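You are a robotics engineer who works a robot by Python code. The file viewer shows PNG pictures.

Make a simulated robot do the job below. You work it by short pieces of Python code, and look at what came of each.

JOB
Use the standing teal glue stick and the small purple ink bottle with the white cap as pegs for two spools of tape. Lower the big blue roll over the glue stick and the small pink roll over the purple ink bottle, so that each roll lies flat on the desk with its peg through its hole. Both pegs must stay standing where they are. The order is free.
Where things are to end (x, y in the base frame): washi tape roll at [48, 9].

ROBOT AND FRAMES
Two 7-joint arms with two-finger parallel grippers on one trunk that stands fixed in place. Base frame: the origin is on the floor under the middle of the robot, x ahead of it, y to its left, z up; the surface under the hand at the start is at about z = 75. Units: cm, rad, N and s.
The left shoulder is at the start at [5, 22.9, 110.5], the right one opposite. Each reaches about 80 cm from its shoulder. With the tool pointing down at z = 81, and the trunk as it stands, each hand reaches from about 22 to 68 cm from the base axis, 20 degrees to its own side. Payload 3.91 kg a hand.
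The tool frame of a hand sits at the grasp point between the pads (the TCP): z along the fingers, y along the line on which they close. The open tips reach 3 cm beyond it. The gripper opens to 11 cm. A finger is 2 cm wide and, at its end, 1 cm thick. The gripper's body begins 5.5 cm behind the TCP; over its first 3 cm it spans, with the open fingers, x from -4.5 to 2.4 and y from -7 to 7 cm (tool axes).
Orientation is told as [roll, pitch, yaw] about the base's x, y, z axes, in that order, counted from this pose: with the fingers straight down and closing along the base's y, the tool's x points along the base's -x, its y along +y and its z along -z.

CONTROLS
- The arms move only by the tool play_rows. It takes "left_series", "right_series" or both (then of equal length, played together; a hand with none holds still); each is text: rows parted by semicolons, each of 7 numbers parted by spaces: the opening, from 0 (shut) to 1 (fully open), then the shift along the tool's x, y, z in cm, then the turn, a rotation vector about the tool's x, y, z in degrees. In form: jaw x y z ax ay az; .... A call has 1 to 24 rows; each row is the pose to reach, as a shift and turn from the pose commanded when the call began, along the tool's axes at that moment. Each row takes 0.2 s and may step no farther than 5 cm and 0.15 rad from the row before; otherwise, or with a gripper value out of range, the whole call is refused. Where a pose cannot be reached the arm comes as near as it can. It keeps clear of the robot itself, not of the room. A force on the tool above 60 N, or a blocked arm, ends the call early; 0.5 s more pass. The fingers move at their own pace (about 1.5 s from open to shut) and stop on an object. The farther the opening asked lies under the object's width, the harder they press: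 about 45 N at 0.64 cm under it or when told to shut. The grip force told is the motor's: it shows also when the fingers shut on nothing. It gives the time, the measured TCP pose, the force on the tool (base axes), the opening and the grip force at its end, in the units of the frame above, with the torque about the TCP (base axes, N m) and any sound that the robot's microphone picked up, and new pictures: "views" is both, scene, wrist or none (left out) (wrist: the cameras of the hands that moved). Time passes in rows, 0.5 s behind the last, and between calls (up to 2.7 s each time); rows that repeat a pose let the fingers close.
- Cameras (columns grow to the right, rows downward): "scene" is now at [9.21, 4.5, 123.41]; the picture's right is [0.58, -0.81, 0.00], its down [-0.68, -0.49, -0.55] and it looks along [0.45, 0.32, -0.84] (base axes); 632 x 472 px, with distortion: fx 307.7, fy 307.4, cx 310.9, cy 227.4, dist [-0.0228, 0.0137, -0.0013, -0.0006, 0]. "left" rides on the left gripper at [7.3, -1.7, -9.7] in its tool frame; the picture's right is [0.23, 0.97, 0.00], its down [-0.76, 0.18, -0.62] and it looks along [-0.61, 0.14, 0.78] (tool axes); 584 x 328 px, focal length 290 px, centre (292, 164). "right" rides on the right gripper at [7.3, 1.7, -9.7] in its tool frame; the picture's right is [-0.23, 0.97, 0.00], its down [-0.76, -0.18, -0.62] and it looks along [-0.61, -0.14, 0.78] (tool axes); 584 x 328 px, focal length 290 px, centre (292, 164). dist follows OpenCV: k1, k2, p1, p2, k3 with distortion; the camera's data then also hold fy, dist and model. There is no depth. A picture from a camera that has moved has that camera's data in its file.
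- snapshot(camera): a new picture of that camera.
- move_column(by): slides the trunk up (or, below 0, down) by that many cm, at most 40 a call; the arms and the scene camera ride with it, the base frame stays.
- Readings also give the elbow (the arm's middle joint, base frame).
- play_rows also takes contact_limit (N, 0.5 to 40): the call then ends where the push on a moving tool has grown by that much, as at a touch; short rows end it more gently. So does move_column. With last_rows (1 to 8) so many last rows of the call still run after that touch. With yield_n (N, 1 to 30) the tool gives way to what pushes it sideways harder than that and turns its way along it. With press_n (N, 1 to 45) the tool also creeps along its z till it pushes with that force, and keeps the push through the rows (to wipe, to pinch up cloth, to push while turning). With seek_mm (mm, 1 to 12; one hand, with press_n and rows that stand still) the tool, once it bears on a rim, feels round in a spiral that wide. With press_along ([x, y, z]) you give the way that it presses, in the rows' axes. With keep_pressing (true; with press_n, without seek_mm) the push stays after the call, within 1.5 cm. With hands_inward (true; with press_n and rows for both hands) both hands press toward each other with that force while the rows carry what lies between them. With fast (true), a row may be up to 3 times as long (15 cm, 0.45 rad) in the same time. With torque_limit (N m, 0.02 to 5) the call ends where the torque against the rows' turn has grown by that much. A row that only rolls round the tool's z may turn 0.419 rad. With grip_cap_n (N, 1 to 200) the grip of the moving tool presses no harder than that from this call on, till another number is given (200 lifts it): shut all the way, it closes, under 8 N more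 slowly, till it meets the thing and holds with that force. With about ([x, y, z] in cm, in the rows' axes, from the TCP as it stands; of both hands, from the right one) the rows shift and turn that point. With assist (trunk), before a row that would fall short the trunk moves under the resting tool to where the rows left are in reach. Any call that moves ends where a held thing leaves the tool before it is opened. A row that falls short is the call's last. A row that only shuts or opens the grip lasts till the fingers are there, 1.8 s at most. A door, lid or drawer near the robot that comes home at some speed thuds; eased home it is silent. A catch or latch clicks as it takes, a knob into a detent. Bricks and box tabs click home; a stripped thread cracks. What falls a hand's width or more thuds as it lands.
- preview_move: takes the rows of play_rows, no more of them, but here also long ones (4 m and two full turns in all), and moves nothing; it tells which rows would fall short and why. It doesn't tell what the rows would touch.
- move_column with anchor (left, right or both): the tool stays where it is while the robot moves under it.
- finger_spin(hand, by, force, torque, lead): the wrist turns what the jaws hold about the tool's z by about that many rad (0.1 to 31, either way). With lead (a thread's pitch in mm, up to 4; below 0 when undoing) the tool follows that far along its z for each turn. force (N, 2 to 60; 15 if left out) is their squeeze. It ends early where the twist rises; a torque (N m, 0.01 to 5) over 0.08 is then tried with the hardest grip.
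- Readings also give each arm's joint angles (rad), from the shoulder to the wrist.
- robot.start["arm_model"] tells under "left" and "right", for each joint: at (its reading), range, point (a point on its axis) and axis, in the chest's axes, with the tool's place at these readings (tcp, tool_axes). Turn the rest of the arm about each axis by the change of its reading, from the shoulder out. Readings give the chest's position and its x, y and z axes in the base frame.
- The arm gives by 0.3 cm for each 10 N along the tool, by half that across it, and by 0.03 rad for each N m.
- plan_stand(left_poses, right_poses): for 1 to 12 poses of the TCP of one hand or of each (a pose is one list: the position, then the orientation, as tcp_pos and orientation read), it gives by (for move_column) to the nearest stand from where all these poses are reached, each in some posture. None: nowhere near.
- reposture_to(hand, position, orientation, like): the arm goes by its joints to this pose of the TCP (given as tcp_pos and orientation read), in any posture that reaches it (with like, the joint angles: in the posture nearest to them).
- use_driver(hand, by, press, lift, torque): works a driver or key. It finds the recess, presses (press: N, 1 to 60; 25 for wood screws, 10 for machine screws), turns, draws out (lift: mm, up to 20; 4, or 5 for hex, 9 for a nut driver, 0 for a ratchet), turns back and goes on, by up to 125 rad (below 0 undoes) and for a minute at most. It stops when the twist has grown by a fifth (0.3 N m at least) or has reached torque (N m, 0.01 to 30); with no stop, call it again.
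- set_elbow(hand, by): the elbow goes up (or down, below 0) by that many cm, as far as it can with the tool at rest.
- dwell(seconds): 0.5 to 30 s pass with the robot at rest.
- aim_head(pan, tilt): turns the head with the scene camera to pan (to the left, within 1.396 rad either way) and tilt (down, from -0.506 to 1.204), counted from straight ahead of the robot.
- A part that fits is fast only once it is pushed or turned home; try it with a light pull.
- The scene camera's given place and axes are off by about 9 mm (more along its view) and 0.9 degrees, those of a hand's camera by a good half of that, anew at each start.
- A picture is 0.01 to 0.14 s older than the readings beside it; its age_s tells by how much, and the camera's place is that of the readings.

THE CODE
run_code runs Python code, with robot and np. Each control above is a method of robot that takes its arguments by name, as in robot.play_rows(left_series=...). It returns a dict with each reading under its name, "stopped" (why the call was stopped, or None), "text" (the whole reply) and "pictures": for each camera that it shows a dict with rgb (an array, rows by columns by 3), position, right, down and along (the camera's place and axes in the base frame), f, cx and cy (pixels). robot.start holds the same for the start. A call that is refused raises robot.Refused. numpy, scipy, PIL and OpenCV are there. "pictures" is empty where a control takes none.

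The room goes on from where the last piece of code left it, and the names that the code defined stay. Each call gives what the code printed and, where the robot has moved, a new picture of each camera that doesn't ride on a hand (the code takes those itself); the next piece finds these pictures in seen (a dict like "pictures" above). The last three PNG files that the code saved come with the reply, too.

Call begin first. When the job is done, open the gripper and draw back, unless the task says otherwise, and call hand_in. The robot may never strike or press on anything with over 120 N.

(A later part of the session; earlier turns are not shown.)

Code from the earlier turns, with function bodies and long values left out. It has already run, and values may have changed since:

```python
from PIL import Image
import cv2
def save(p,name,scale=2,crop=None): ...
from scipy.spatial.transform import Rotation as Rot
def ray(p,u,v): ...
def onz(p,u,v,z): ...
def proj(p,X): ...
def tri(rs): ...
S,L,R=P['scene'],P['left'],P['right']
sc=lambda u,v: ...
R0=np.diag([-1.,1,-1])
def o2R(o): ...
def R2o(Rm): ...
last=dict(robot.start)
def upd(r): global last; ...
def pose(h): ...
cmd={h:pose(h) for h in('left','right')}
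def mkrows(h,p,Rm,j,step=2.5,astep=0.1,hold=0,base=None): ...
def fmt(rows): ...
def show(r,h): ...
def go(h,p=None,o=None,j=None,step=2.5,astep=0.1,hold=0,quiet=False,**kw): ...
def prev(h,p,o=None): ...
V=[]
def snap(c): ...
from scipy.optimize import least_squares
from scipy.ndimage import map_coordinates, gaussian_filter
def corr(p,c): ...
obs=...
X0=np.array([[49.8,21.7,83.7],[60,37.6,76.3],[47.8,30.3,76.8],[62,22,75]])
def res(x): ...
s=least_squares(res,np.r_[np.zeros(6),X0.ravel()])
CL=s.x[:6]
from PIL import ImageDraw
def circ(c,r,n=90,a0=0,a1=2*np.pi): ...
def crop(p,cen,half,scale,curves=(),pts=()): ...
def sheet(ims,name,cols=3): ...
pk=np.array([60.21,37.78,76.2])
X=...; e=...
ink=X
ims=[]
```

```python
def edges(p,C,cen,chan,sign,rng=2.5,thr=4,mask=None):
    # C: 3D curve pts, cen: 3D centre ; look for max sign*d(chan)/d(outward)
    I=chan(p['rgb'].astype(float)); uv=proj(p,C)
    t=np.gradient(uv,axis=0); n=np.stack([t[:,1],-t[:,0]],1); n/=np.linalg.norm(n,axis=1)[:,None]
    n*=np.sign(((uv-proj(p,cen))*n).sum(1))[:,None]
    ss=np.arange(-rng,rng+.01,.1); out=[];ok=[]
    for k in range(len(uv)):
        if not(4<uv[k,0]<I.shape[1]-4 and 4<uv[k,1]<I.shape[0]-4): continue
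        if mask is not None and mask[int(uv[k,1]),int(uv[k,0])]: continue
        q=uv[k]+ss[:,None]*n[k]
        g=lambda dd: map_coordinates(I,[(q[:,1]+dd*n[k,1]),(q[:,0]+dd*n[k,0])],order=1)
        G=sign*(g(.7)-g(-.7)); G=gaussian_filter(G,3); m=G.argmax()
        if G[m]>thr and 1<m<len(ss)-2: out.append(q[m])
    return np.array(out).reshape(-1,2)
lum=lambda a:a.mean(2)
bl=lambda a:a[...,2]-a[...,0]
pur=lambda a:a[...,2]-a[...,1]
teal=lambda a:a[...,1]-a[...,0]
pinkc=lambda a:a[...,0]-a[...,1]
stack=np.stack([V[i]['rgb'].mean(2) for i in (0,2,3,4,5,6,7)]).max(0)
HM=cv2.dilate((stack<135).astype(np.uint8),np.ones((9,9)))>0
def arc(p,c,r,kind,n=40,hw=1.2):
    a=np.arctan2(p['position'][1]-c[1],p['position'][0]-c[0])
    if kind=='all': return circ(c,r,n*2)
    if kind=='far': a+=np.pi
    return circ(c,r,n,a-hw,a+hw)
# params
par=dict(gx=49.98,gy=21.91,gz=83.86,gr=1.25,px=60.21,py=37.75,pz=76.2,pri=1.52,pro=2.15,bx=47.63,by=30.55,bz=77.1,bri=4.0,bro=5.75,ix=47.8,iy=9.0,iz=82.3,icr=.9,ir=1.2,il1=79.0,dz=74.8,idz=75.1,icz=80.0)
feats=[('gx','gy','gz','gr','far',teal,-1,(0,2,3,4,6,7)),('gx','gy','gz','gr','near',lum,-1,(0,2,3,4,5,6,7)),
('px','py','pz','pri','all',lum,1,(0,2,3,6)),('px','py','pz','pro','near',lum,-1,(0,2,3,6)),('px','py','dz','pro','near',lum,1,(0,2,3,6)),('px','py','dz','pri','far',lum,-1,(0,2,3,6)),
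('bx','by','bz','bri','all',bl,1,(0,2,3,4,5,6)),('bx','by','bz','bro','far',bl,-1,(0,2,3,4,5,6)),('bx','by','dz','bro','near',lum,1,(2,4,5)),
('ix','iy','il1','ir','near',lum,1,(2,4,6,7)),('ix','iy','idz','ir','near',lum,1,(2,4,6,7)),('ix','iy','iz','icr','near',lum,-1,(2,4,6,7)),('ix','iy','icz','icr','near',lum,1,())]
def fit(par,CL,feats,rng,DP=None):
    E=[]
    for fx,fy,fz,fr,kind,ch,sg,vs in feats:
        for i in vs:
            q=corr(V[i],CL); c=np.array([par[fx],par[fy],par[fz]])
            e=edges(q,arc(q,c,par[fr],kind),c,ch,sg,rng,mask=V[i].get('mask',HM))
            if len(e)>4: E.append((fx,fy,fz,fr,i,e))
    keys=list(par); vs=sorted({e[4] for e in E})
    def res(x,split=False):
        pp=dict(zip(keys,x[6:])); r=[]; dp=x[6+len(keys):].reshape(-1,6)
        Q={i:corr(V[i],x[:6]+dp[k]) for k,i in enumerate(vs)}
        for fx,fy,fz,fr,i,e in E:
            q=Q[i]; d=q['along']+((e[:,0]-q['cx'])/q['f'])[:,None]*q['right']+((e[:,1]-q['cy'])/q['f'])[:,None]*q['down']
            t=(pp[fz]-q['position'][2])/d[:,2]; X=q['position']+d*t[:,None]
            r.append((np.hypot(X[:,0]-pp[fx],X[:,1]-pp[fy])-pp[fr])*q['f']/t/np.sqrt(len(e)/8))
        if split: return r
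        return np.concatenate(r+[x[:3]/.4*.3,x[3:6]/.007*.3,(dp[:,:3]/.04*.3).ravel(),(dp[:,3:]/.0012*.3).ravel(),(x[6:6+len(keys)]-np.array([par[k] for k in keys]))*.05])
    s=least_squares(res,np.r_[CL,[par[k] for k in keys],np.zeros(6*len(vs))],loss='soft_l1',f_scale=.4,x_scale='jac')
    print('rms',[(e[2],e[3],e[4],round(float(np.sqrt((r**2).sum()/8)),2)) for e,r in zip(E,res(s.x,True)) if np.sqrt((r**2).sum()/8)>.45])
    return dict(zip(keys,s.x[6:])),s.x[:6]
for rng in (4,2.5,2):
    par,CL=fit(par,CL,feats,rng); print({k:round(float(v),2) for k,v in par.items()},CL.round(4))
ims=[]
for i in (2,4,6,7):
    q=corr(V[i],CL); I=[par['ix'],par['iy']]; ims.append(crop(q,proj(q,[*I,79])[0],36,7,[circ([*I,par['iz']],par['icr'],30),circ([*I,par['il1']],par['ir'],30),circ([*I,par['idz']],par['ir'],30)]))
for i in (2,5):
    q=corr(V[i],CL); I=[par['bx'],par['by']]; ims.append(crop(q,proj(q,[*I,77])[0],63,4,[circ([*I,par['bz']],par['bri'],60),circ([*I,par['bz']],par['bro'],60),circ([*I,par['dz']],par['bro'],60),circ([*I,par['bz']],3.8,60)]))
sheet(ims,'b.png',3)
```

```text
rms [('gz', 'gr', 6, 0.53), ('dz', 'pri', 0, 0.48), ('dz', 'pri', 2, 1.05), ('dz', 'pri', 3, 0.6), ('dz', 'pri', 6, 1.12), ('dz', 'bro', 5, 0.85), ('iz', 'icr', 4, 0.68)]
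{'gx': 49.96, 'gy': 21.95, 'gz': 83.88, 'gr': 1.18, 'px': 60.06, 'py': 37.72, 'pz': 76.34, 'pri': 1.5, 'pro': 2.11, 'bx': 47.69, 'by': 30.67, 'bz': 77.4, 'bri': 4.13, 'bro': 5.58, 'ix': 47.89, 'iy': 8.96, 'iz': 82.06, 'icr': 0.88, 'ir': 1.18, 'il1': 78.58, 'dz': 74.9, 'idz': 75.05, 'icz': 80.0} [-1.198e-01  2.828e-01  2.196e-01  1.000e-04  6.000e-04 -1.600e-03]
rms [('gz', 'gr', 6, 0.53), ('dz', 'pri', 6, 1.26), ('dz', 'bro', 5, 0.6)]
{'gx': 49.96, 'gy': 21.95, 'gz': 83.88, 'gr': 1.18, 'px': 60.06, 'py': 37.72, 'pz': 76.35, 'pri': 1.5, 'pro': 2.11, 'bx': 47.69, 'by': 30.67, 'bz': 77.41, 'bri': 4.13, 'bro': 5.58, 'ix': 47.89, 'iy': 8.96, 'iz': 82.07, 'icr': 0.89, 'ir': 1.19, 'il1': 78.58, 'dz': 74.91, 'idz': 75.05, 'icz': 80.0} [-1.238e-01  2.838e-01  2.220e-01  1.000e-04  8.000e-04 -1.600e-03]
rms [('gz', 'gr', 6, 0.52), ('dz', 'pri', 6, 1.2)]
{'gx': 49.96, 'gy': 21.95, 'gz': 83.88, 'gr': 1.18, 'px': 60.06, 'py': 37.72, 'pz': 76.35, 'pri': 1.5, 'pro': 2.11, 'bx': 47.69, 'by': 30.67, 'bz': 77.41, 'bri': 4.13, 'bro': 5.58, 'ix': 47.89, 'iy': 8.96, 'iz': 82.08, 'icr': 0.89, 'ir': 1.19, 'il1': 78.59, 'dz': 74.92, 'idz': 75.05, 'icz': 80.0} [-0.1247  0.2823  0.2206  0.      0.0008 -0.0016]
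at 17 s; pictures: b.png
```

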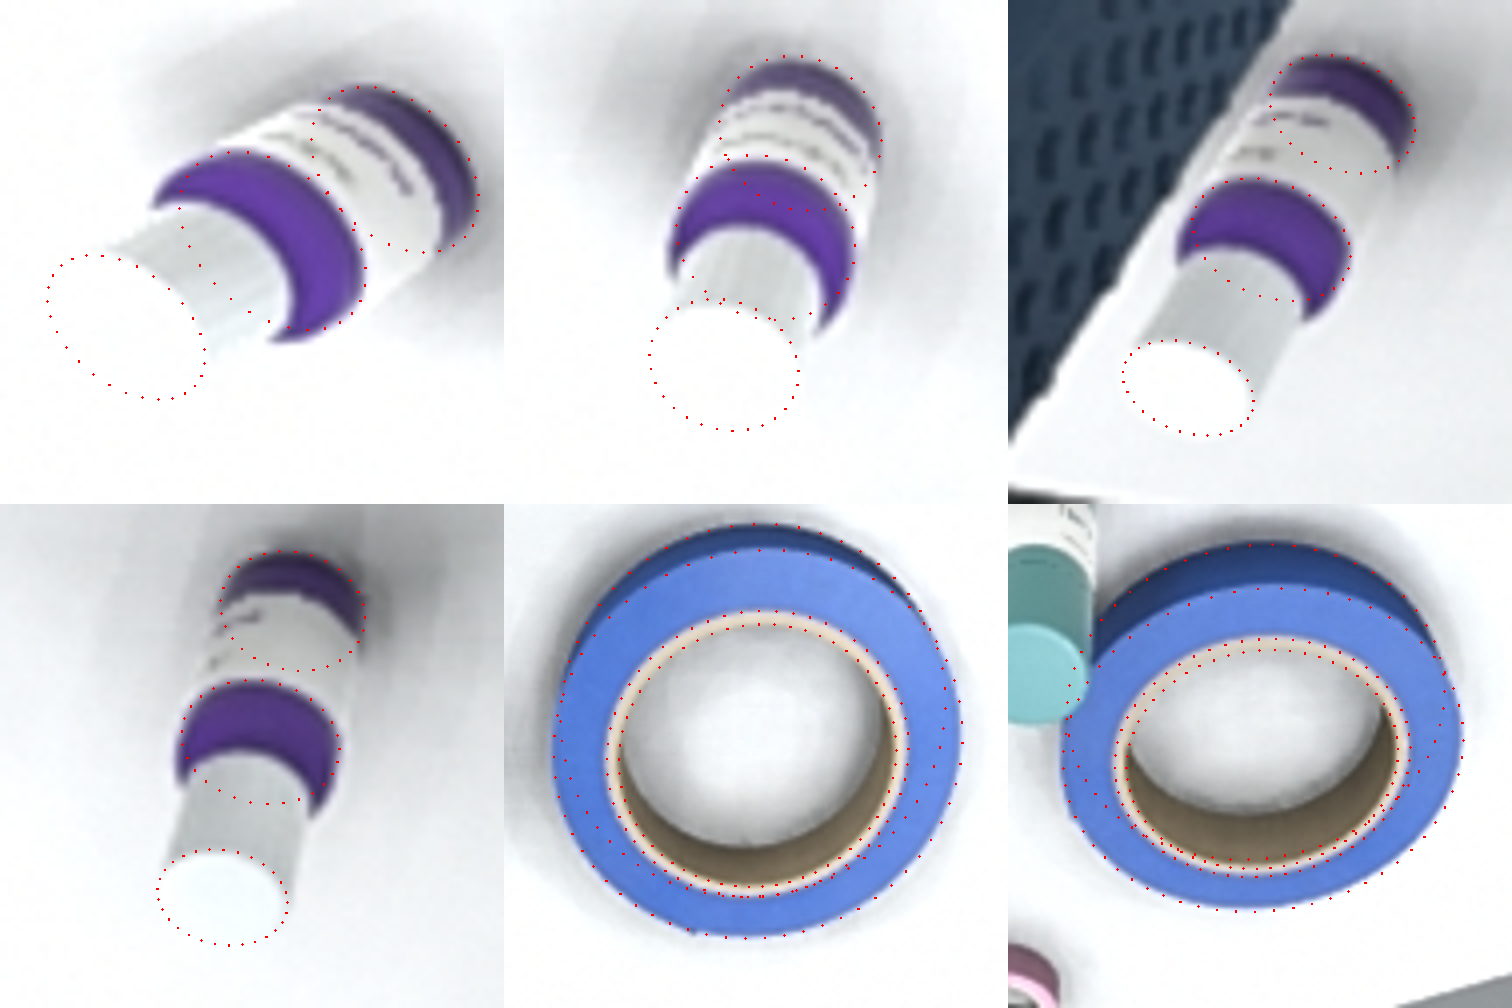

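```python
go('left',[58,36,93],[0,0,0],j=0.55)
go('left',[60.06,37.72,83],[0,0,0],step=1.5,hold=3)
a=snap('left'); q=corr(a,CL); print(last['left_joint angles'],last['left_elbow'])
pk=[par['px'],par['py']]
save(a,'a.png')
crop(q,proj(q,[*pk,76.4])[0],60,7,[circ([*pk,76.4],1.5,40),circ([*pk,76.4],2.1,40),circ([*pk,74.92],2.1,40)]).save('b.png')
```

```text
left pos [58.02, 36.13, 93.03] ori [0.002, 0.003, 0.008] F [-1.6, -0.4, 0.0] T [-0.03, 0.02, -0.02] w 6.07 gf 0.0 stop None
!! clock: 21.6
left_tcp_pos: [58.34, 36.59, 90.74]
left_orientation: [0.002, 0.004, 0.003]
left_contact_force: [-0.5, 0.1, 0.7]
left_torque: [0.0, -0.02, 0.01]
left_grip_width: 6.07
left_grasp_force: 0.0
left_joint angles: [-1.175, 2.557, 0.63, 1.025, 2.264, -1.204, 0.148]
left_elbow: [30.25, 38.94, 119.35]
left hand out of reach, approached as far as the arm can: row 2 (row 2: joint 1, 2 at its end (1 is at the shoulder); short by 0.7 cm and 0.0 rad)
right_tcp_pos: [41.79, -22.09, 104.13]
right_orientation: [0.0, -0.001, 0.0]
right_contact_force: [0.4, 0.3, -0.5]
right_torque: [-0.01, 0.0, 0.01]
right_grip_width: 11.0
right_grasp_force: 0.1
right_joint angles: [1.784, 0.899, -1.426, 1.894, -1.34, 1.82, -2.108]
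right_elbow: [25.35, -45.81, 115.19]
left joints allow a turn about the tool's z of: [3.142, -2.793]
trunk travel left (down, up): [-32.5, 17.8]
chest position: [0.06, 0.05, 110.7]
chest axes: [[1.0, 0.0, 0.0], [0.0, 1.0, 0.0001], [0.0, -0.0001, 1.0]]
head pan, tilt: [0.621, 0.99]
left pos [58.34, 36.59, 90.74] ori [0.002, 0.004, 0.003] F [-0.5, 0.1, 0.7] T [0.0, -0.02, 0.01] w 6.07 gf 0.0 stop None
[-1.175, 2.557, 0.63, 1.025, 2.264, -1.204, 0.148] [30.25, 38.94, 119.35]
at 22 s; pictures: scene, a.png, b.png
```

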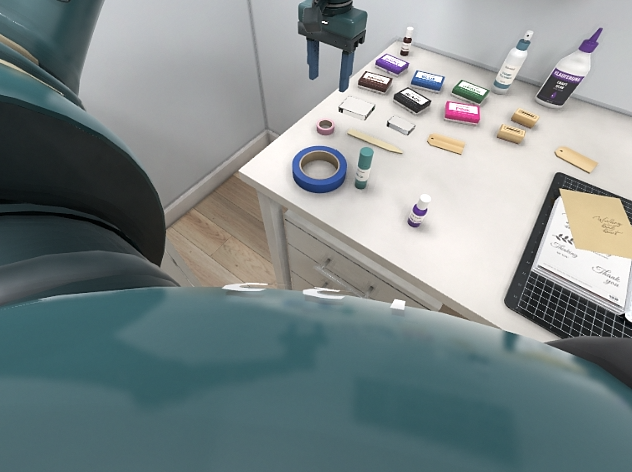

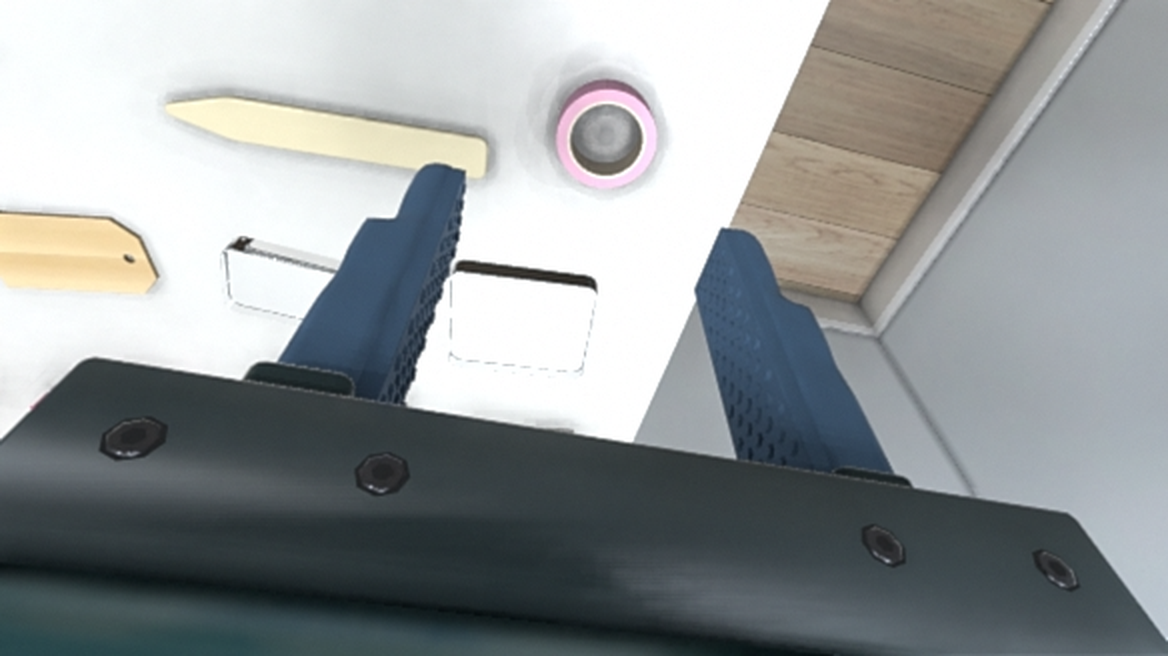

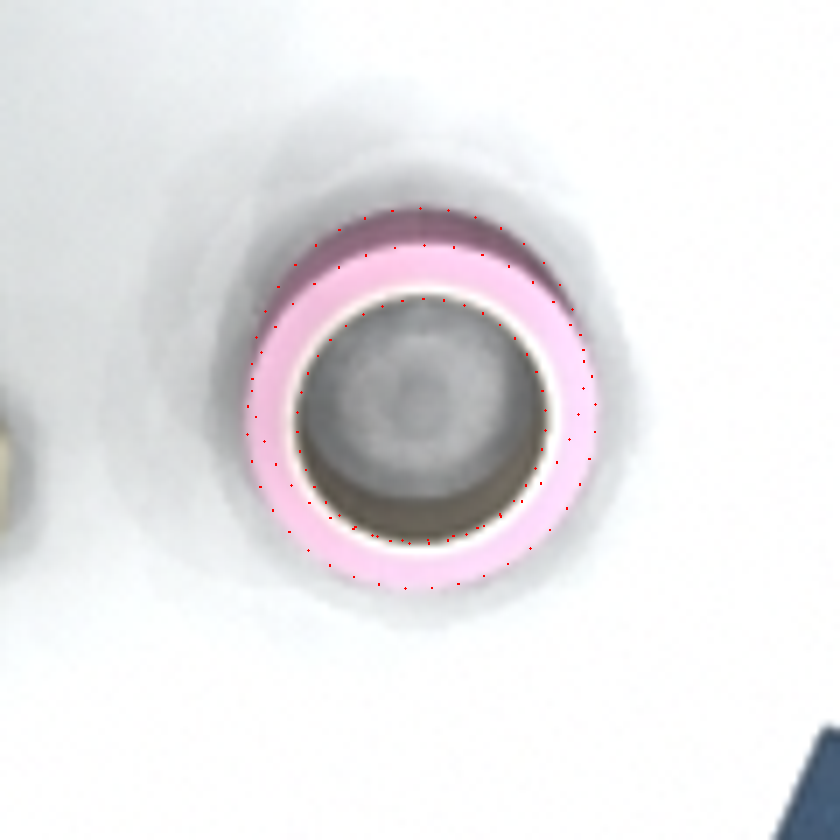

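```python
prev('left',[60.06,37.72,78],[0,0,0])
print(robot.plan_stand(left_poses=[[60.06,37.72,78,0,0,0],[47.9,9,78,0,0,0],[47.9,9,90,0,0,0],[47.7,35.4,78.5,0,0,0],[50,27,90,0,0,0]])['text'])
AM=robot.start['arm_model']
def fk(h,q,chest=None):
    m=AM[h]; T=np.eye(4); pts=[]
    for i in range(7):
        ax=np.array(m['axis'][i]);pt=np.array(m['point'][i]); pts.append(T[:3,:3]@pt+T[:3,3])
        Rr=Rot.from_rotvec(ax/np.linalg.norm(ax)*(q[i]-m['at'][i])).as_matrix(); A=np.eye(4);A[:3,:3]=Rr;A[:3,3]=pt-Rr@pt; T=T@A
    ch=np.array(last['chest position'] if chest is None else chest)
    return T[:3,:3]@m['tcp']+T[:3,3]+ch, T[:3,:3]@np.array(m['tool_axes']).T, np.array(pts)+ch
print(fk('left',last['left_joint angles'])[:2])
def ik(h,p,Rm,q0,chest=None,w=.3):
    lo,hi=np.array(AM[h]['range']).T; mid=(lo+hi)/2
    def r(q):
        a,b,_=fk(h,q,chest); return np.r_[(a-p),30*Rot.from_matrix(b@Rm.T).as_rotvec(),w*((q-mid)/((hi-lo)/2))**3]
    s=least_squares(r,np.clip(q0,lo+.01,hi-.01),bounds=(lo,hi)); return s.x,np.linalg.norm(s.fun[:6])
rng_=np.random.default_rng(0)
lo,hi=np.array(AM['left']['range']).T
for p in ([60.06,37.72,78],[47.9,9,78]):
    sol=[]
    for k in range(25):
        q,e=ik('left',np.array(p),R0,rng_.uniform(lo,hi))
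        if e<.2 and not any(np.abs(q-s).max()<.2 for s in sol): sol.append(q); print(p,q.round(2),fk('left',q)[2][3].round(1),round(min((q-lo).min(),(hi-q).min()),2))
```

```text
left hand would fall short: row 1, 2, 3, 4 (row 1: joint 1, 2 at its end (1 is at the shoulder); short by 2.8 cm and 0.0 rad; another posture of the arm reaches the last pose; with assist the robot looks for a place from which the rows are in reach)
by: -10.0
(array([58.39698774, 36.56870968, 90.71928594]), array([[-0.99998387, -0.0035778 , -0.00449996],
       [-0.0035893 ,  0.99999069,  0.00253189],
       [ 0.00449102,  0.00254832, -0.99998677]]))
[60.06, 37.72, 78] [ 1.22 -0.08  1.27  0.71 -1.15 -1.48 -0.6 ] [ 34.5  22.4 100.7] 0.32
[60.06, 37.72, 78] [ 0.97  0.34 -0.19  0.71 -2.8   1.67  3.  ] [30.4 32.9 95.7] 0.0
[60.06, 37.72, 78] [ 1.25  0.6  -1.36  0.71  1.38 -1.39  0.1 ] [ 30.6  38.8 102.8] 0.62
[60.06, 37.72, 78] [ 1.37 -0.09  1.71  0.71  1.58  1.32  2.51] [ 35.5  22.1 104.4] 0.31
[47.9, 9, 78] [ 1.31  0.44 -1.65  1.51  1.35 -1.38  1.11] [ 33.   34.3 103.2] 0.63
[47.9, 9, 78] [ 1.39  0.43 -1.76  1.51 -1.72  1.3  -2.02] [ 33.5  34.1 105.3] 0.71
at 22 s; pictures: scene
```

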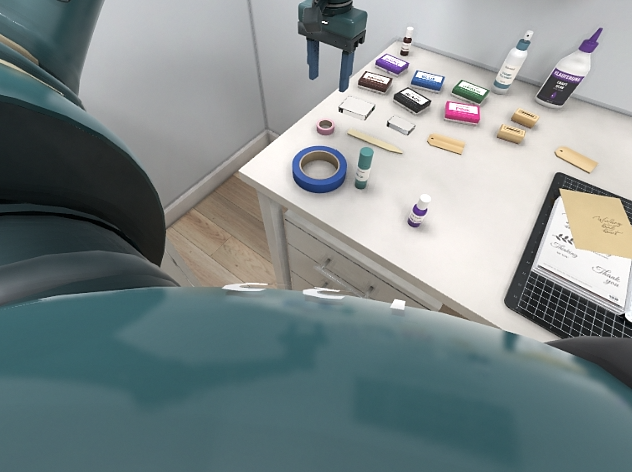

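```python
print('floor corner',onz(S,268,146,0),onz(S,180,215,0),'desk far corner',onz(S,400,38,75),onz(S,620,117,75),'near corner',onz(S,238,172,75))
qc=np.array(last['left_joint angles'])
for pa in ([48,34,104],[52,34,108]):
  qa,e=ik('left',np.array(pa),R0,qc,w=.02); qb,e2=ik('left',np.array(pa),R0,[1.4,.6,-1.5,1.4,1.4,-1.5,.3]); print(qa.round(2),e,qb.round(2),e2)
  for t in np.linspace(0,1,7):
    a,b,pts=fk('left',qa+(qb-qa)*t); print(round(t,2),a.round(0),b[:,2].round(2),pts[3].round(0),pts[5].round(0))
```

```text
floor corner [ 1.06620120e+02  1.04887810e+02 -1.42108547e-14] [ 43.35589994 108.49285019   0.        ] desk far corner [110.4203007   41.93864354  75.        ] [106.42281742 -20.48425542  75.        ] near corner [37.50080172 43.90531729 75.        ]
[-0.73  2.28  0.73  1.57  2.08 -1.45  0.45] 1.8965739745055405e-05 [ 2.    1.   -1.78  1.57  1.8  -1.72  0.56] 0.002354482932656722
0.0 [ 48.  34. 104.] [ 0. -0. -1.] [ 20.  46. 126.] [ 48.  34. 123.]
0.17 [ 42.  47. 107.] [ 0.08  0.   -1.  ] [ 11.  50. 125.] [ 41.  47. 126.]
0.33 [ 37.  53. 104.] [ 0.11 -0.13 -0.99] [  5.  53. 119.] [ 35.  56. 122.]
0.5 [37. 51. 98.] [ 0.1  -0.3  -0.95] [  6.  54. 113.] [ 35.  57. 116.]
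0.67 [41. 45. 96.] [ 0.03 -0.39 -0.92] [ 11.  53. 109.] [ 41.  52. 113.]
0.83 [45. 38. 98.] [-0.03 -0.29 -0.96] [ 18.  51. 111.] [ 46.  43. 116.]
1.0 [ 48.  34. 104.] [ 0. -0. -1.] [ 22.  48. 118.] [ 48.  34. 123.]
[-0.82  2.39  0.85  1.3   2.11 -1.57  0.36] 2.8333917083849404e-05 [ 2.06  0.85 -1.83  1.3   1.85 -1.77  0.44] 0.002692193496004145
0.0 [ 52.  34. 108.] [ 0. -0. -1.] [ 23.  43. 126.] [ 52.  34. 127.]
0.17 [ 44.  51. 113.] [ 0.1   0.01 -0.99] [ 13.  49. 126.] [ 42.  51. 131.]
0.33 [ 36.  59. 107.] [ 0.15 -0.15 -0.98] [  6.  53. 120.] [ 34.  62. 126.]
0.5 [37. 57. 99.] [ 0.14 -0.37 -0.92] [  6.  54. 112.] [ 34.  64. 116.]
0.67 [43. 49. 95.] [ 0.04 -0.48 -0.88] [ 13.  53. 108.] [ 42.  58. 112.]
0.83 [49. 39. 99.] [-0.05 -0.35 -0.93] [ 21.  50. 111.] [ 50.  46. 117.]
1.0 [ 52.  34. 108.] [ 0. -0. -1.] [ 25.  45. 121.] [ 52.  34. 127.]
at 22 s; pictures: none, as the robot has not moved
```

```python
go('left',[48,34,105],[0,0,0])
r=upd(robot.reposture_to(hand='left',position=[48,34,105],orientation=[0,0,0],like=[1.85,0.9,-1.6,1.55,1.65,-1.75,0.45]))
print(r['text']); cmd['left']=(np.array([48,34,105.]),R0.copy())
prev('left',[60.06,37.72,78],[0,0,0]); prev('left',[47.9,9,78],[0,0,0])
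```

```text
left pos [48.06, 33.75, 105.03] ori [-0.003, -0.008, -0.002] F [0.2, -0.6, -0.1] T [0.04, 0.01, 0.04] w 6.07 gf 0.1 stop None
clock: 28.7
left_tcp_pos: [48.04, 33.98, 105.08]
left_orientation: [0.005, -0.002, 0.004]
left_contact_force: [0.2, -0.1, -1.0]
left_torque: [-0.02, 0.0, 0.01]
left_grip_width: 6.07
left_grasp_force: 0.1
left_joint angles: [1.824, 0.997, -1.494, 1.546, 1.702, -1.864, 0.578]
left_elbow: [22.79, 47.95, 115.0]
right_tcp_pos: [41.78, -22.09, 104.15]
right_orientation: [0.0, -0.001, 0.0]
right_contact_force: [0.2, 0.0, 0.4]
right_torque: [0.02, 0.02, -0.01]
right_grip_width: 11.0
right_grasp_force: 0.0
right_joint angles: [1.792, 0.897, -1.426, 1.888, -1.333, 1.826, -2.108]
right_elbow: [25.29, -45.73, 115.09]
trunk travel left (down, up): [-32.5, 17.8]
chest position: [0.06, 0.01, 110.26]
chest axes: [[1.0, 0.0, 0.0], [0.0, 1.0, 0.0001], [0.0, -0.0001, 1.0]]
head pan, tilt: [0.621, 0.99]
every row is in reach
every row is in reach
at 29 s; pictures: scene
```

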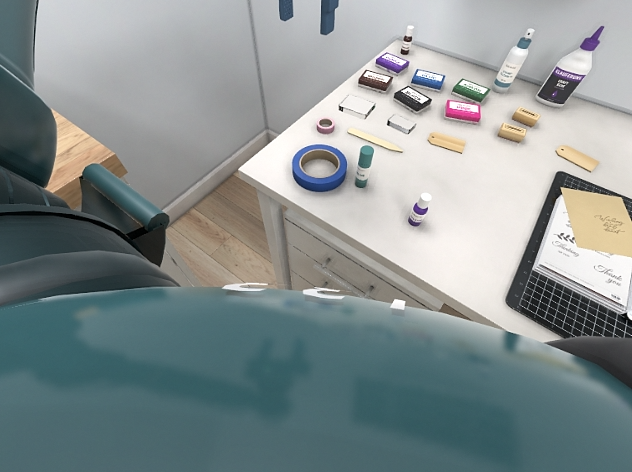

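```python
go('left',[59,37,92],[0,0,0],j=0.53)
go('left',[60.06,37.72,82],[0,0,0],step=1.5,hold=3)
a=snap('left'); q=corr(a,CL); print(last['left_joint angles'],last['left_elbow'])
save(a,'a.png')
crop(q,proj(q,[*pk,76.4])[0],60,7,[circ([*pk,76.4],1.5,40),circ([*pk,76.4],2.1,40),circ([*pk,74.92],2.1,40)]).save('b.png')
```

```text
left pos [59.13, 37.05, 91.9] ori [0.003, 0.004, 0.002] F [0.7, -0.9, -0.1] T [0.02, -0.04, 0.0] w 5.85 gf 0.1 stop None
left pos [59.95, 37.59, 81.89] ori [0.003, 0.002, 0.002] F [0.2, 0.2, 0.3] T [0.0, 0.0, 0.01] w 5.85 gf 0.0 stop None
[1.403, 0.653, -1.567, 0.806, 1.539, -1.41, 0.159] [30.14, 40.3, 105.56]
at 33 s; pictures: scene, a.png, b.png
```

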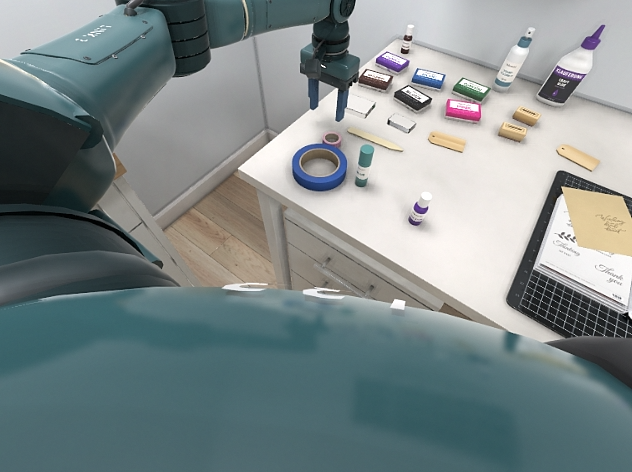

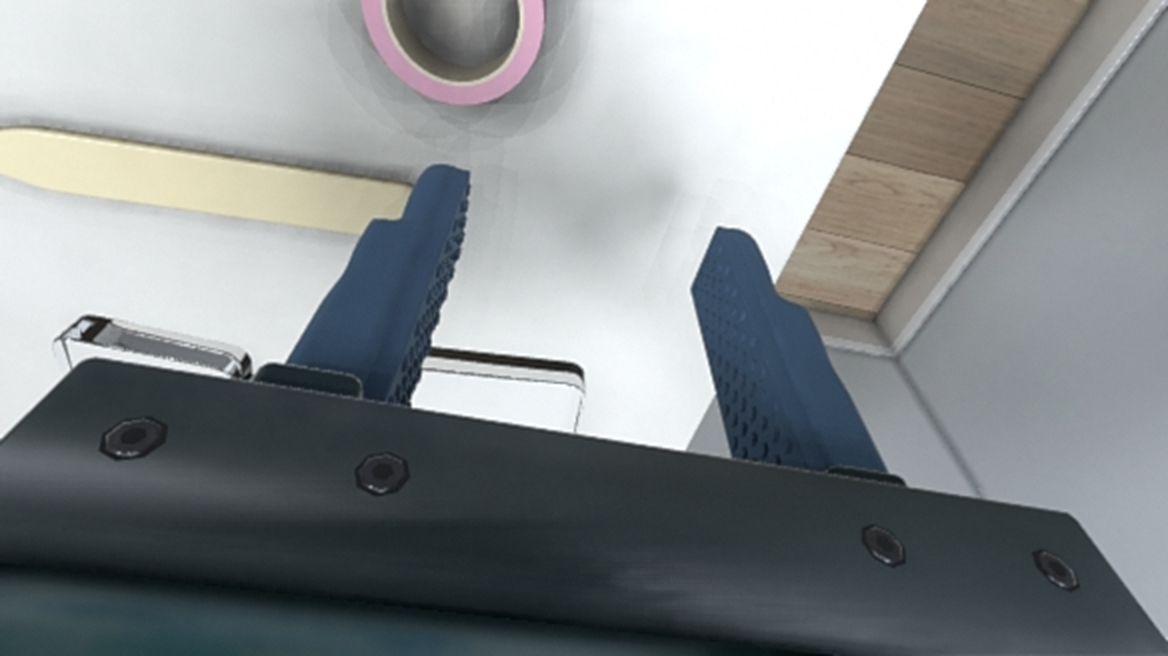

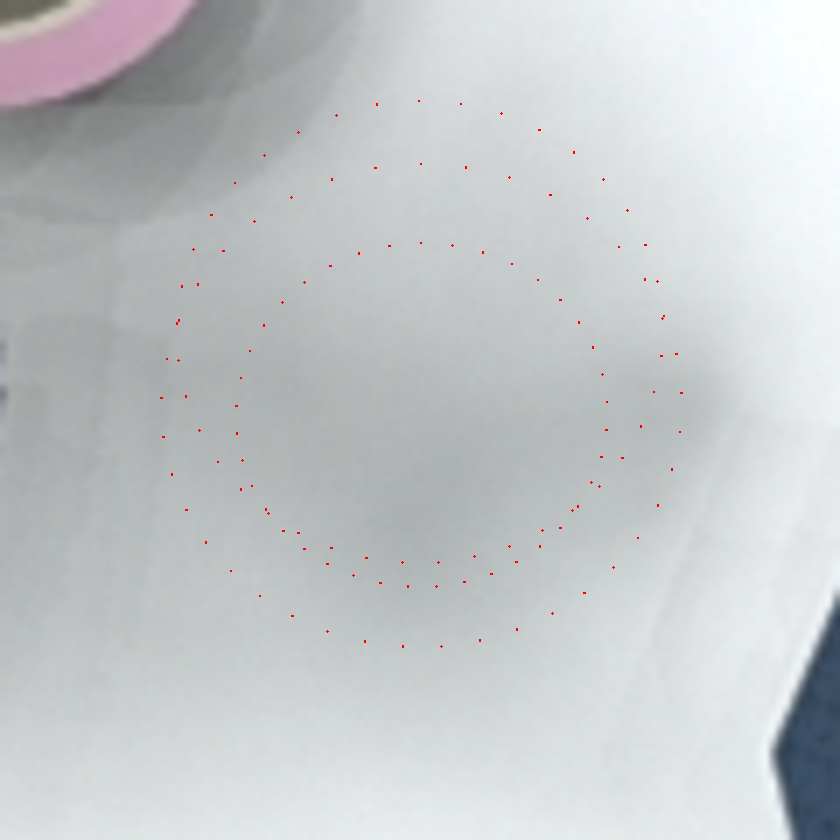

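```python
print('pink now approx',onz(q,453/2,10/2,76.4))
go('left',[59,37,91],hold=1)
go('left',[51,32,92],hold=3); a=snap('left'); save(a,'a.png'); i1=len(V)-1
upd(robot.dwell(seconds=2)); b=snap('left'); print('diff',np.abs(a['rgb'].astype(int)-b['rgb']).mean())
go('left',[44,25,95],hold=3); a=snap('left'); i2=len(V)-1; q=corr(a,CL)
I=[par['ix'],par['iy']];G=[par['gx'],par['gy']];B=[par['bx'],par['by']]
def over(p,curves,name,scale=2):
    im=Image.fromarray(p['rgb']); im=im.resize((im.width*scale,im.height*scale),Image.BICUBIC); d=ImageDraw.Draw(im)
    for cv in curves:
        for a in (proj(p,cv)+.5)*scale: d.ellipse([a[0]-.8,a[1]-.8,a[0]+.8,a[1]+.8],fill=(255,0,0))
    im.save(name)
over(q,[circ([*I,75],1.2,20),circ([*I,82.08],.9,20),circ([*G,83.88],1.2,20),circ([*B,77.4],5.6,60),circ([*B,77.4],4.13,60)],'b.png')
s_=snap('scene'); save(s_,'c.png',4,(260,90,480,250))
```

```text
pink now approx [56.26890177 33.51897636 76.4       ]
left pos [59.04, 36.99, 91.04] ori [0.003, 0.002, 0.002] F [-0.4, 0.4, -0.4] T [0.01, 0.0, -0.02] w 5.85 gf 0.0 stop None
left pos [50.98, 32.04, 92.09] ori [0.003, 0.002, 0.002] F [-0.1, 1.0, -0.3] T [0.01, -0.02, -0.01] w 5.85 gf 0.0 stop None
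diff 16.8736913910235
left pos [43.94, 24.98, 95.0] ori [0.003, 0.002, 0.002] F [-0.3, 0.1, 0.8] T [-0.01, -0.01, -0.01] w 5.85 gf 0.0 stop None
at 39 s; pictures: scene, a.png, b.png, c.png
```

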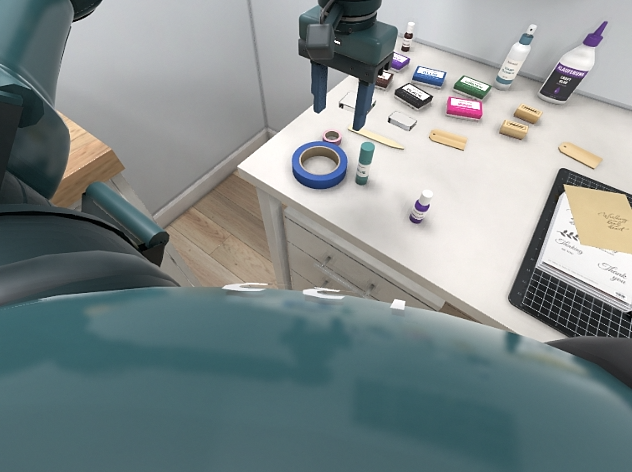

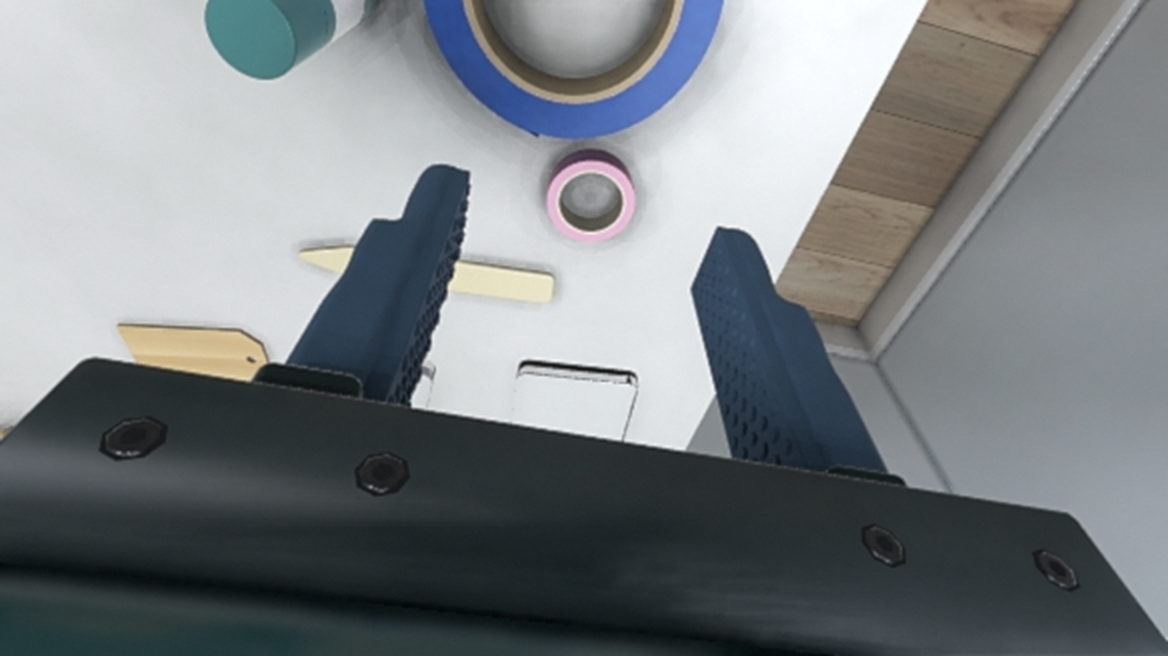

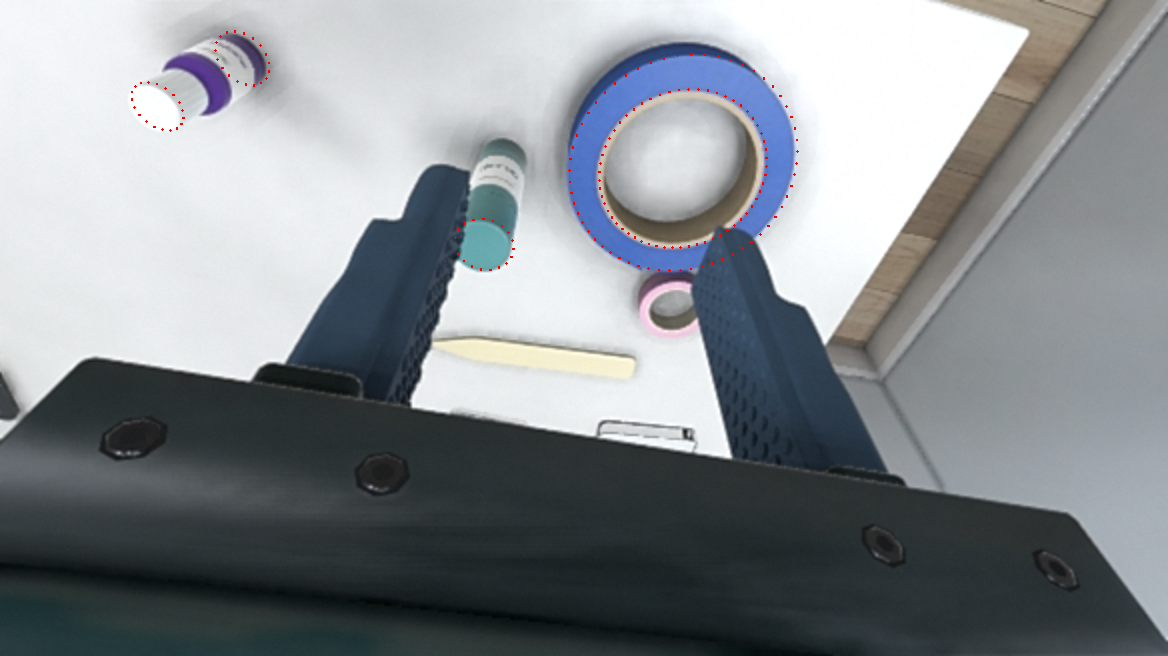

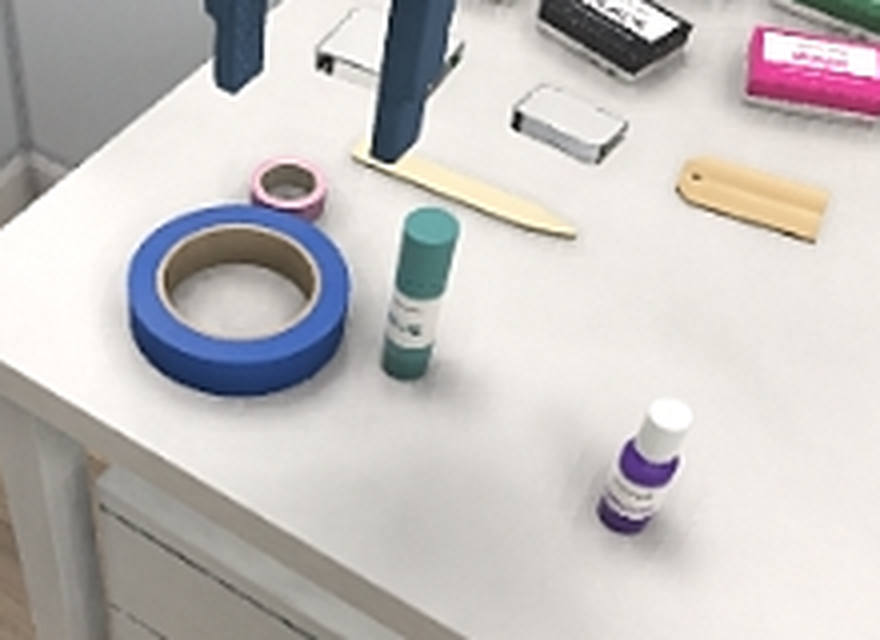

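```python
def fitcirc(p,c,r,kind='all',ch=lum,sg=1,rngs=(5,2.5,2),freer=True,mask=None):
    c=np.array(c,float)
    for rg in rngs:
        e=edges(p,arc(p,c,r,kind),c,ch,sg,rg,mask=mask)
        X=np.array([onz(p,u,v,c[2]) for u,v in e])
        s=least_squares(lambda x:np.hypot(X[:,0]-x[0],X[:,1]-x[1])-(x[2] if freer else r),[c[0],c[1],r],loss='soft_l1',f_scale=.03)
        c[:2]=s.x[:2]
    return c.round(3),round(s.x[2],3),len(e),round(float(np.std(s.fun)),3)
for i in (i1,i1+1):
    q=corr(V[i],CL); c0=onz(q,591/2,201/2,76.4); print(fitcirc(q,c0,1.5))
pk=fitcirc(q,c0,1.5)[0][:2]
go('left',[pk[0]-1,pk[1],91],[0,0,0],hold=1)
go('left',[pk[0],pk[1],82],[0,0,0],step=1.5,hold=3)
a=snap('left'); q=corr(a,CL); print(fitcirc(q,[*pk,76.4],1.5))
over(q,[circ([*pk,76.4],1.5,40),circ([*pk,76.4],2.1,40),circ([*pk,74.92],2.1,40)],'a.png')
```

```text
(array([56.306, 33.502, 76.4  ]), np.float64(1.516), 80, 0.007)
(array([56.302, 33.501, 76.4  ]), np.float64(1.515), 80, 0.008)
left pos [55.4, 33.38, 90.86] ori [0.003, 0.004, 0.002] F [-0.6, 0.6, -0.3] T [0.01, 0.04, -0.02] w 5.85 gf 0.1 stop None
left pos [56.27, 33.5, 82.07] ori [0.003, 0.002, 0.002] F [0.6, -0.1, 0.3] T [0.02, 0.03, 0.02] w 5.85 gf 0.0 stop None
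(array([56.455, 33.481, 76.4  ]), np.float64(1.544), 80, 0.005)
at 43 s; pictures: scene, a.png
```

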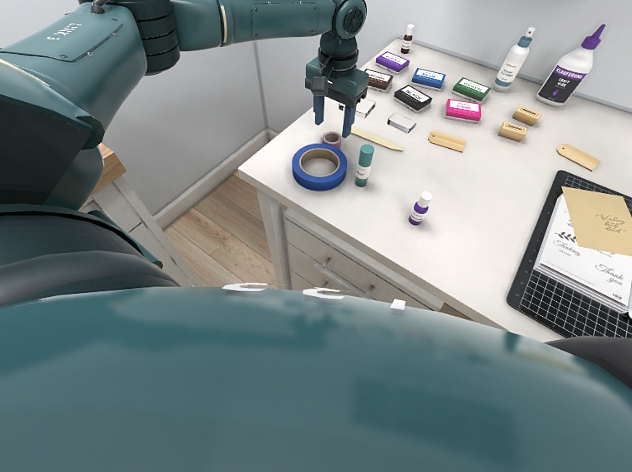

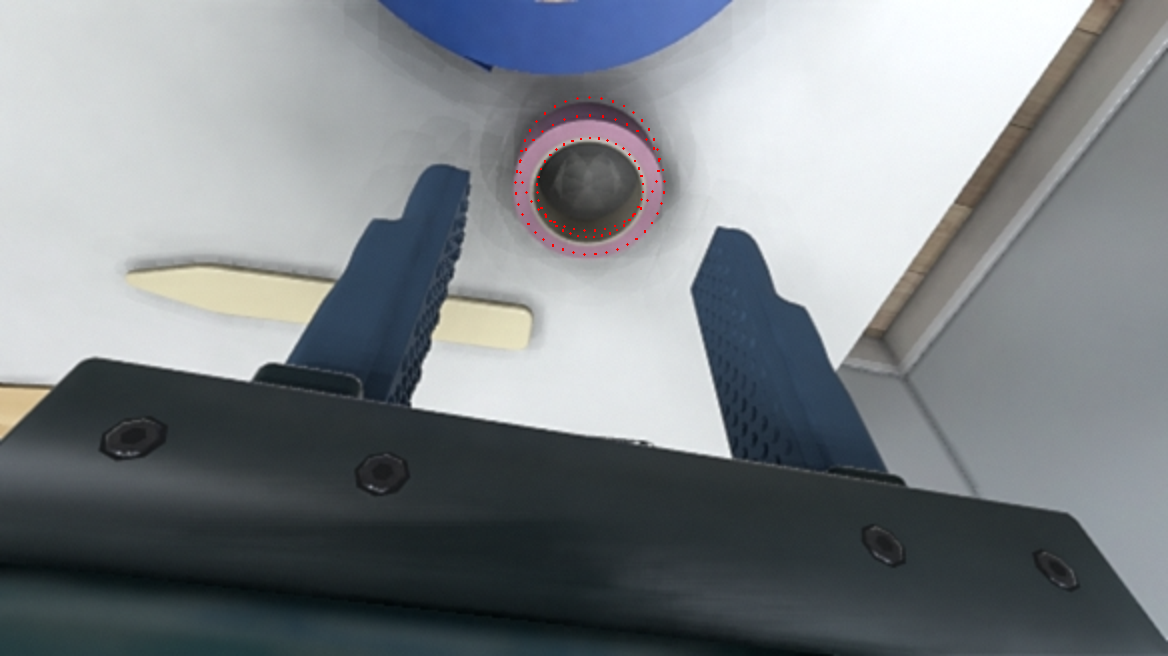

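```python
go('left',[56.38,33.5,79.0],step=1,hold=2)
a=snap('left'); q=corr(a,CL); print(fitcirc(q,[*pk,76.4],1.5))
r=go('left',[56.38,33.5,77.5],step=0.12,contact_limit=3)
print(cmd['left'][0])
a=snap('left'); save(a,'a.png')
```

```text
left pos [56.39, 33.51, 79.03] ori [0.003, 0.002, 0.002] F [-0.5, 0.2, -0.4] T [0.02, 0.03, 0.0] w 5.85 gf 0.0 stop None
(array([56.462, 33.631, 76.4  ]), np.float64(1.563), 80, 0.005)
!! clock: 47.3
left_tcp_pos: [56.45, 33.54, 78.05]
left_orientation: [0.003, 0.002, 0.002]
left_contact_force: [-0.7, -0.6, 1.1]
left_torque: [-0.07, 0.01, 0.0]
left_grip_width: 5.84
left_grasp_force: 0.5
left_joint angles: [1.342, 0.737, -1.607, 1.1, 1.503, -1.328, 0.379]
left_elbow: [28.87, 42.22, 104.78]
right_tcp_pos: [41.77, -22.09, 104.13]
right_orientation: [0.0, -0.001, 0.0]
right_contact_force: [-0.1, 0.1, -0.4]
right_torque: [0.05, -0.01, -0.04]
right_grip_width: 11.0
right_grasp_force: 0.1
right_joint angles: [1.787, 0.894, -1.412, 1.883, -1.333, 1.836, -2.108]
right_elbow: [25.15, -45.89, 114.71]
left joints allow a turn about the tool's z of: [3.316, -2.618]
trunk travel left (down, up): [-32.0, 18.3]
chest position: [-0.1, 0.04, 110.12]
chest axes: [[1.0, 0.0, 0.0001], [0.0, 1.0, 0.0], [-0.0001, 0.0, 1.0]]
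head pan, tilt: [0.621, 0.99]
stopped in row 12 (left hand): the force on the tool changed by as much as was asked; the commanded pose now lies on the row's line, as far along as the tool got
left pos [56.45, 33.54, 78.05] ori [0.003, 0.002, 0.002] F [-0.7, -0.6, 1.1] T [-0.07, 0.01, 0.0] w 5.84 gf 0.5 stop stopped in row 12 (left hand): the force on the tool changed by as much as was asked; the commanded pose now lies on the row's line, as far along as the tool got
[56.45 33.54 78.05]
at 47 s; pictures: scene, a.png
```

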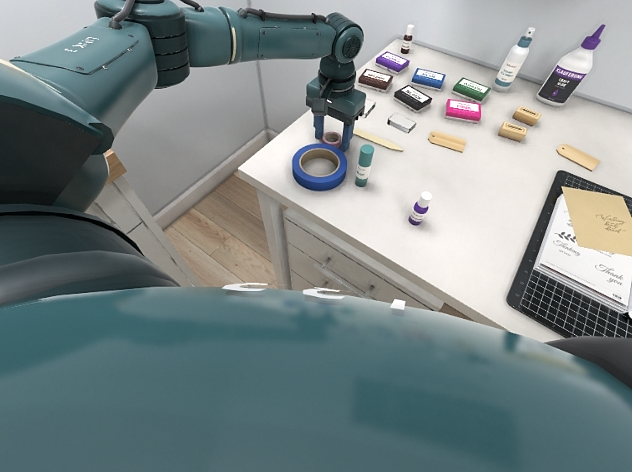

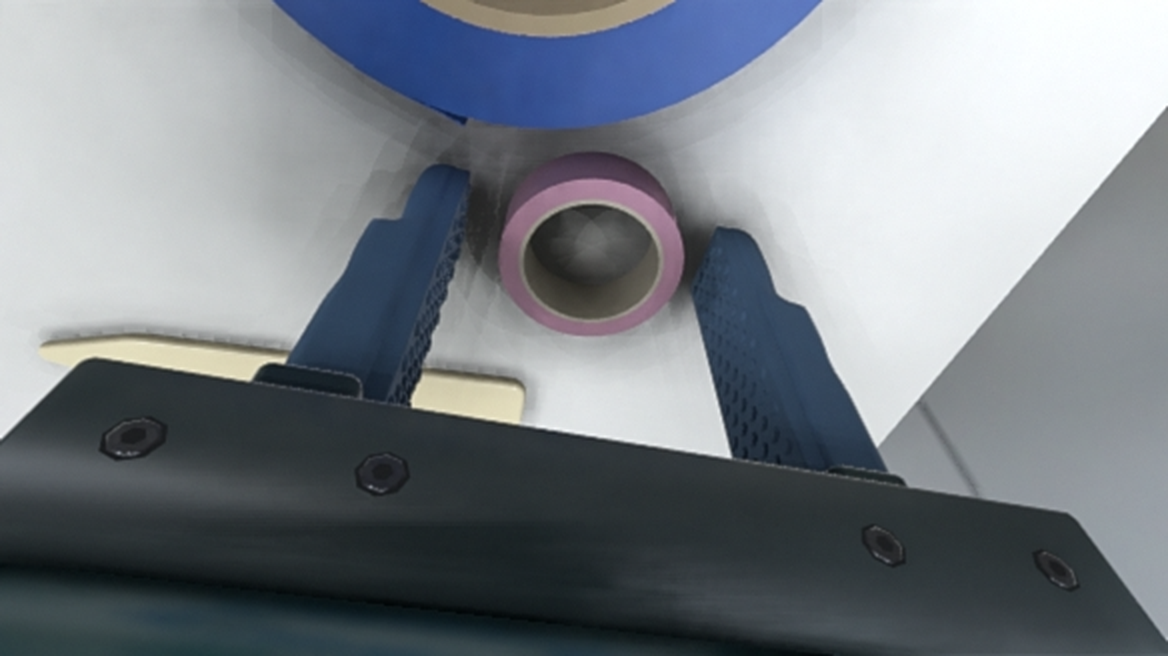

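```python
go('left',[56.42,33.54,78.3],step=1,hold=1)
a=snap('left'); q=corr(a,CL); print(fitcirc(q,[56.4,33.55,76.53],1.5),last['left_tcp_pos'])
go('left',j=0.0,hold=6,grip_cap_n=15)
a=snap('left'); q=corr(a,CL); print(fitcirc(q,[56.4,33.55,76.53],1.5),last['left_tcp_pos']); save(a,'a.png'); iG=len(V)-1
go('left',[56.6,33.54,83],step=0.8,hold=2)
a=snap('left'); save(a,'b.png')
```

```text
left pos [56.45, 33.56, 78.3] ori [0.003, 0.002, 0.002] F [0.3, -0.3, 0.7] T [0.0, -0.02, -0.03] w 5.88 gf 0.1 stop None
(array([56.445, 33.472, 76.53 ]), np.float64(1.532), 80, 0.005) [56.45, 33.56, 78.3]
left pos [56.46, 33.56, 78.3] ori [0.003, 0.002, 0.002] F [0.6, 0.0, -0.8] T [0.0, -0.01, 0.03] w 4.04 gf 12.0 stop None
(array([56.44 , 33.411, 76.53 ]), np.float64(1.531), 79, 0.011) [56.46, 33.56, 78.3]
left pos [56.56, 33.34, 83.01] ori [0.003, 0.0, 0.003] F [-0.3, -0.2, -0.8] T [0.03, 0.0, 0.0] w 4.04 gf 12.9 stop None
at 52 s; pictures: scene, a.png, b.png
```

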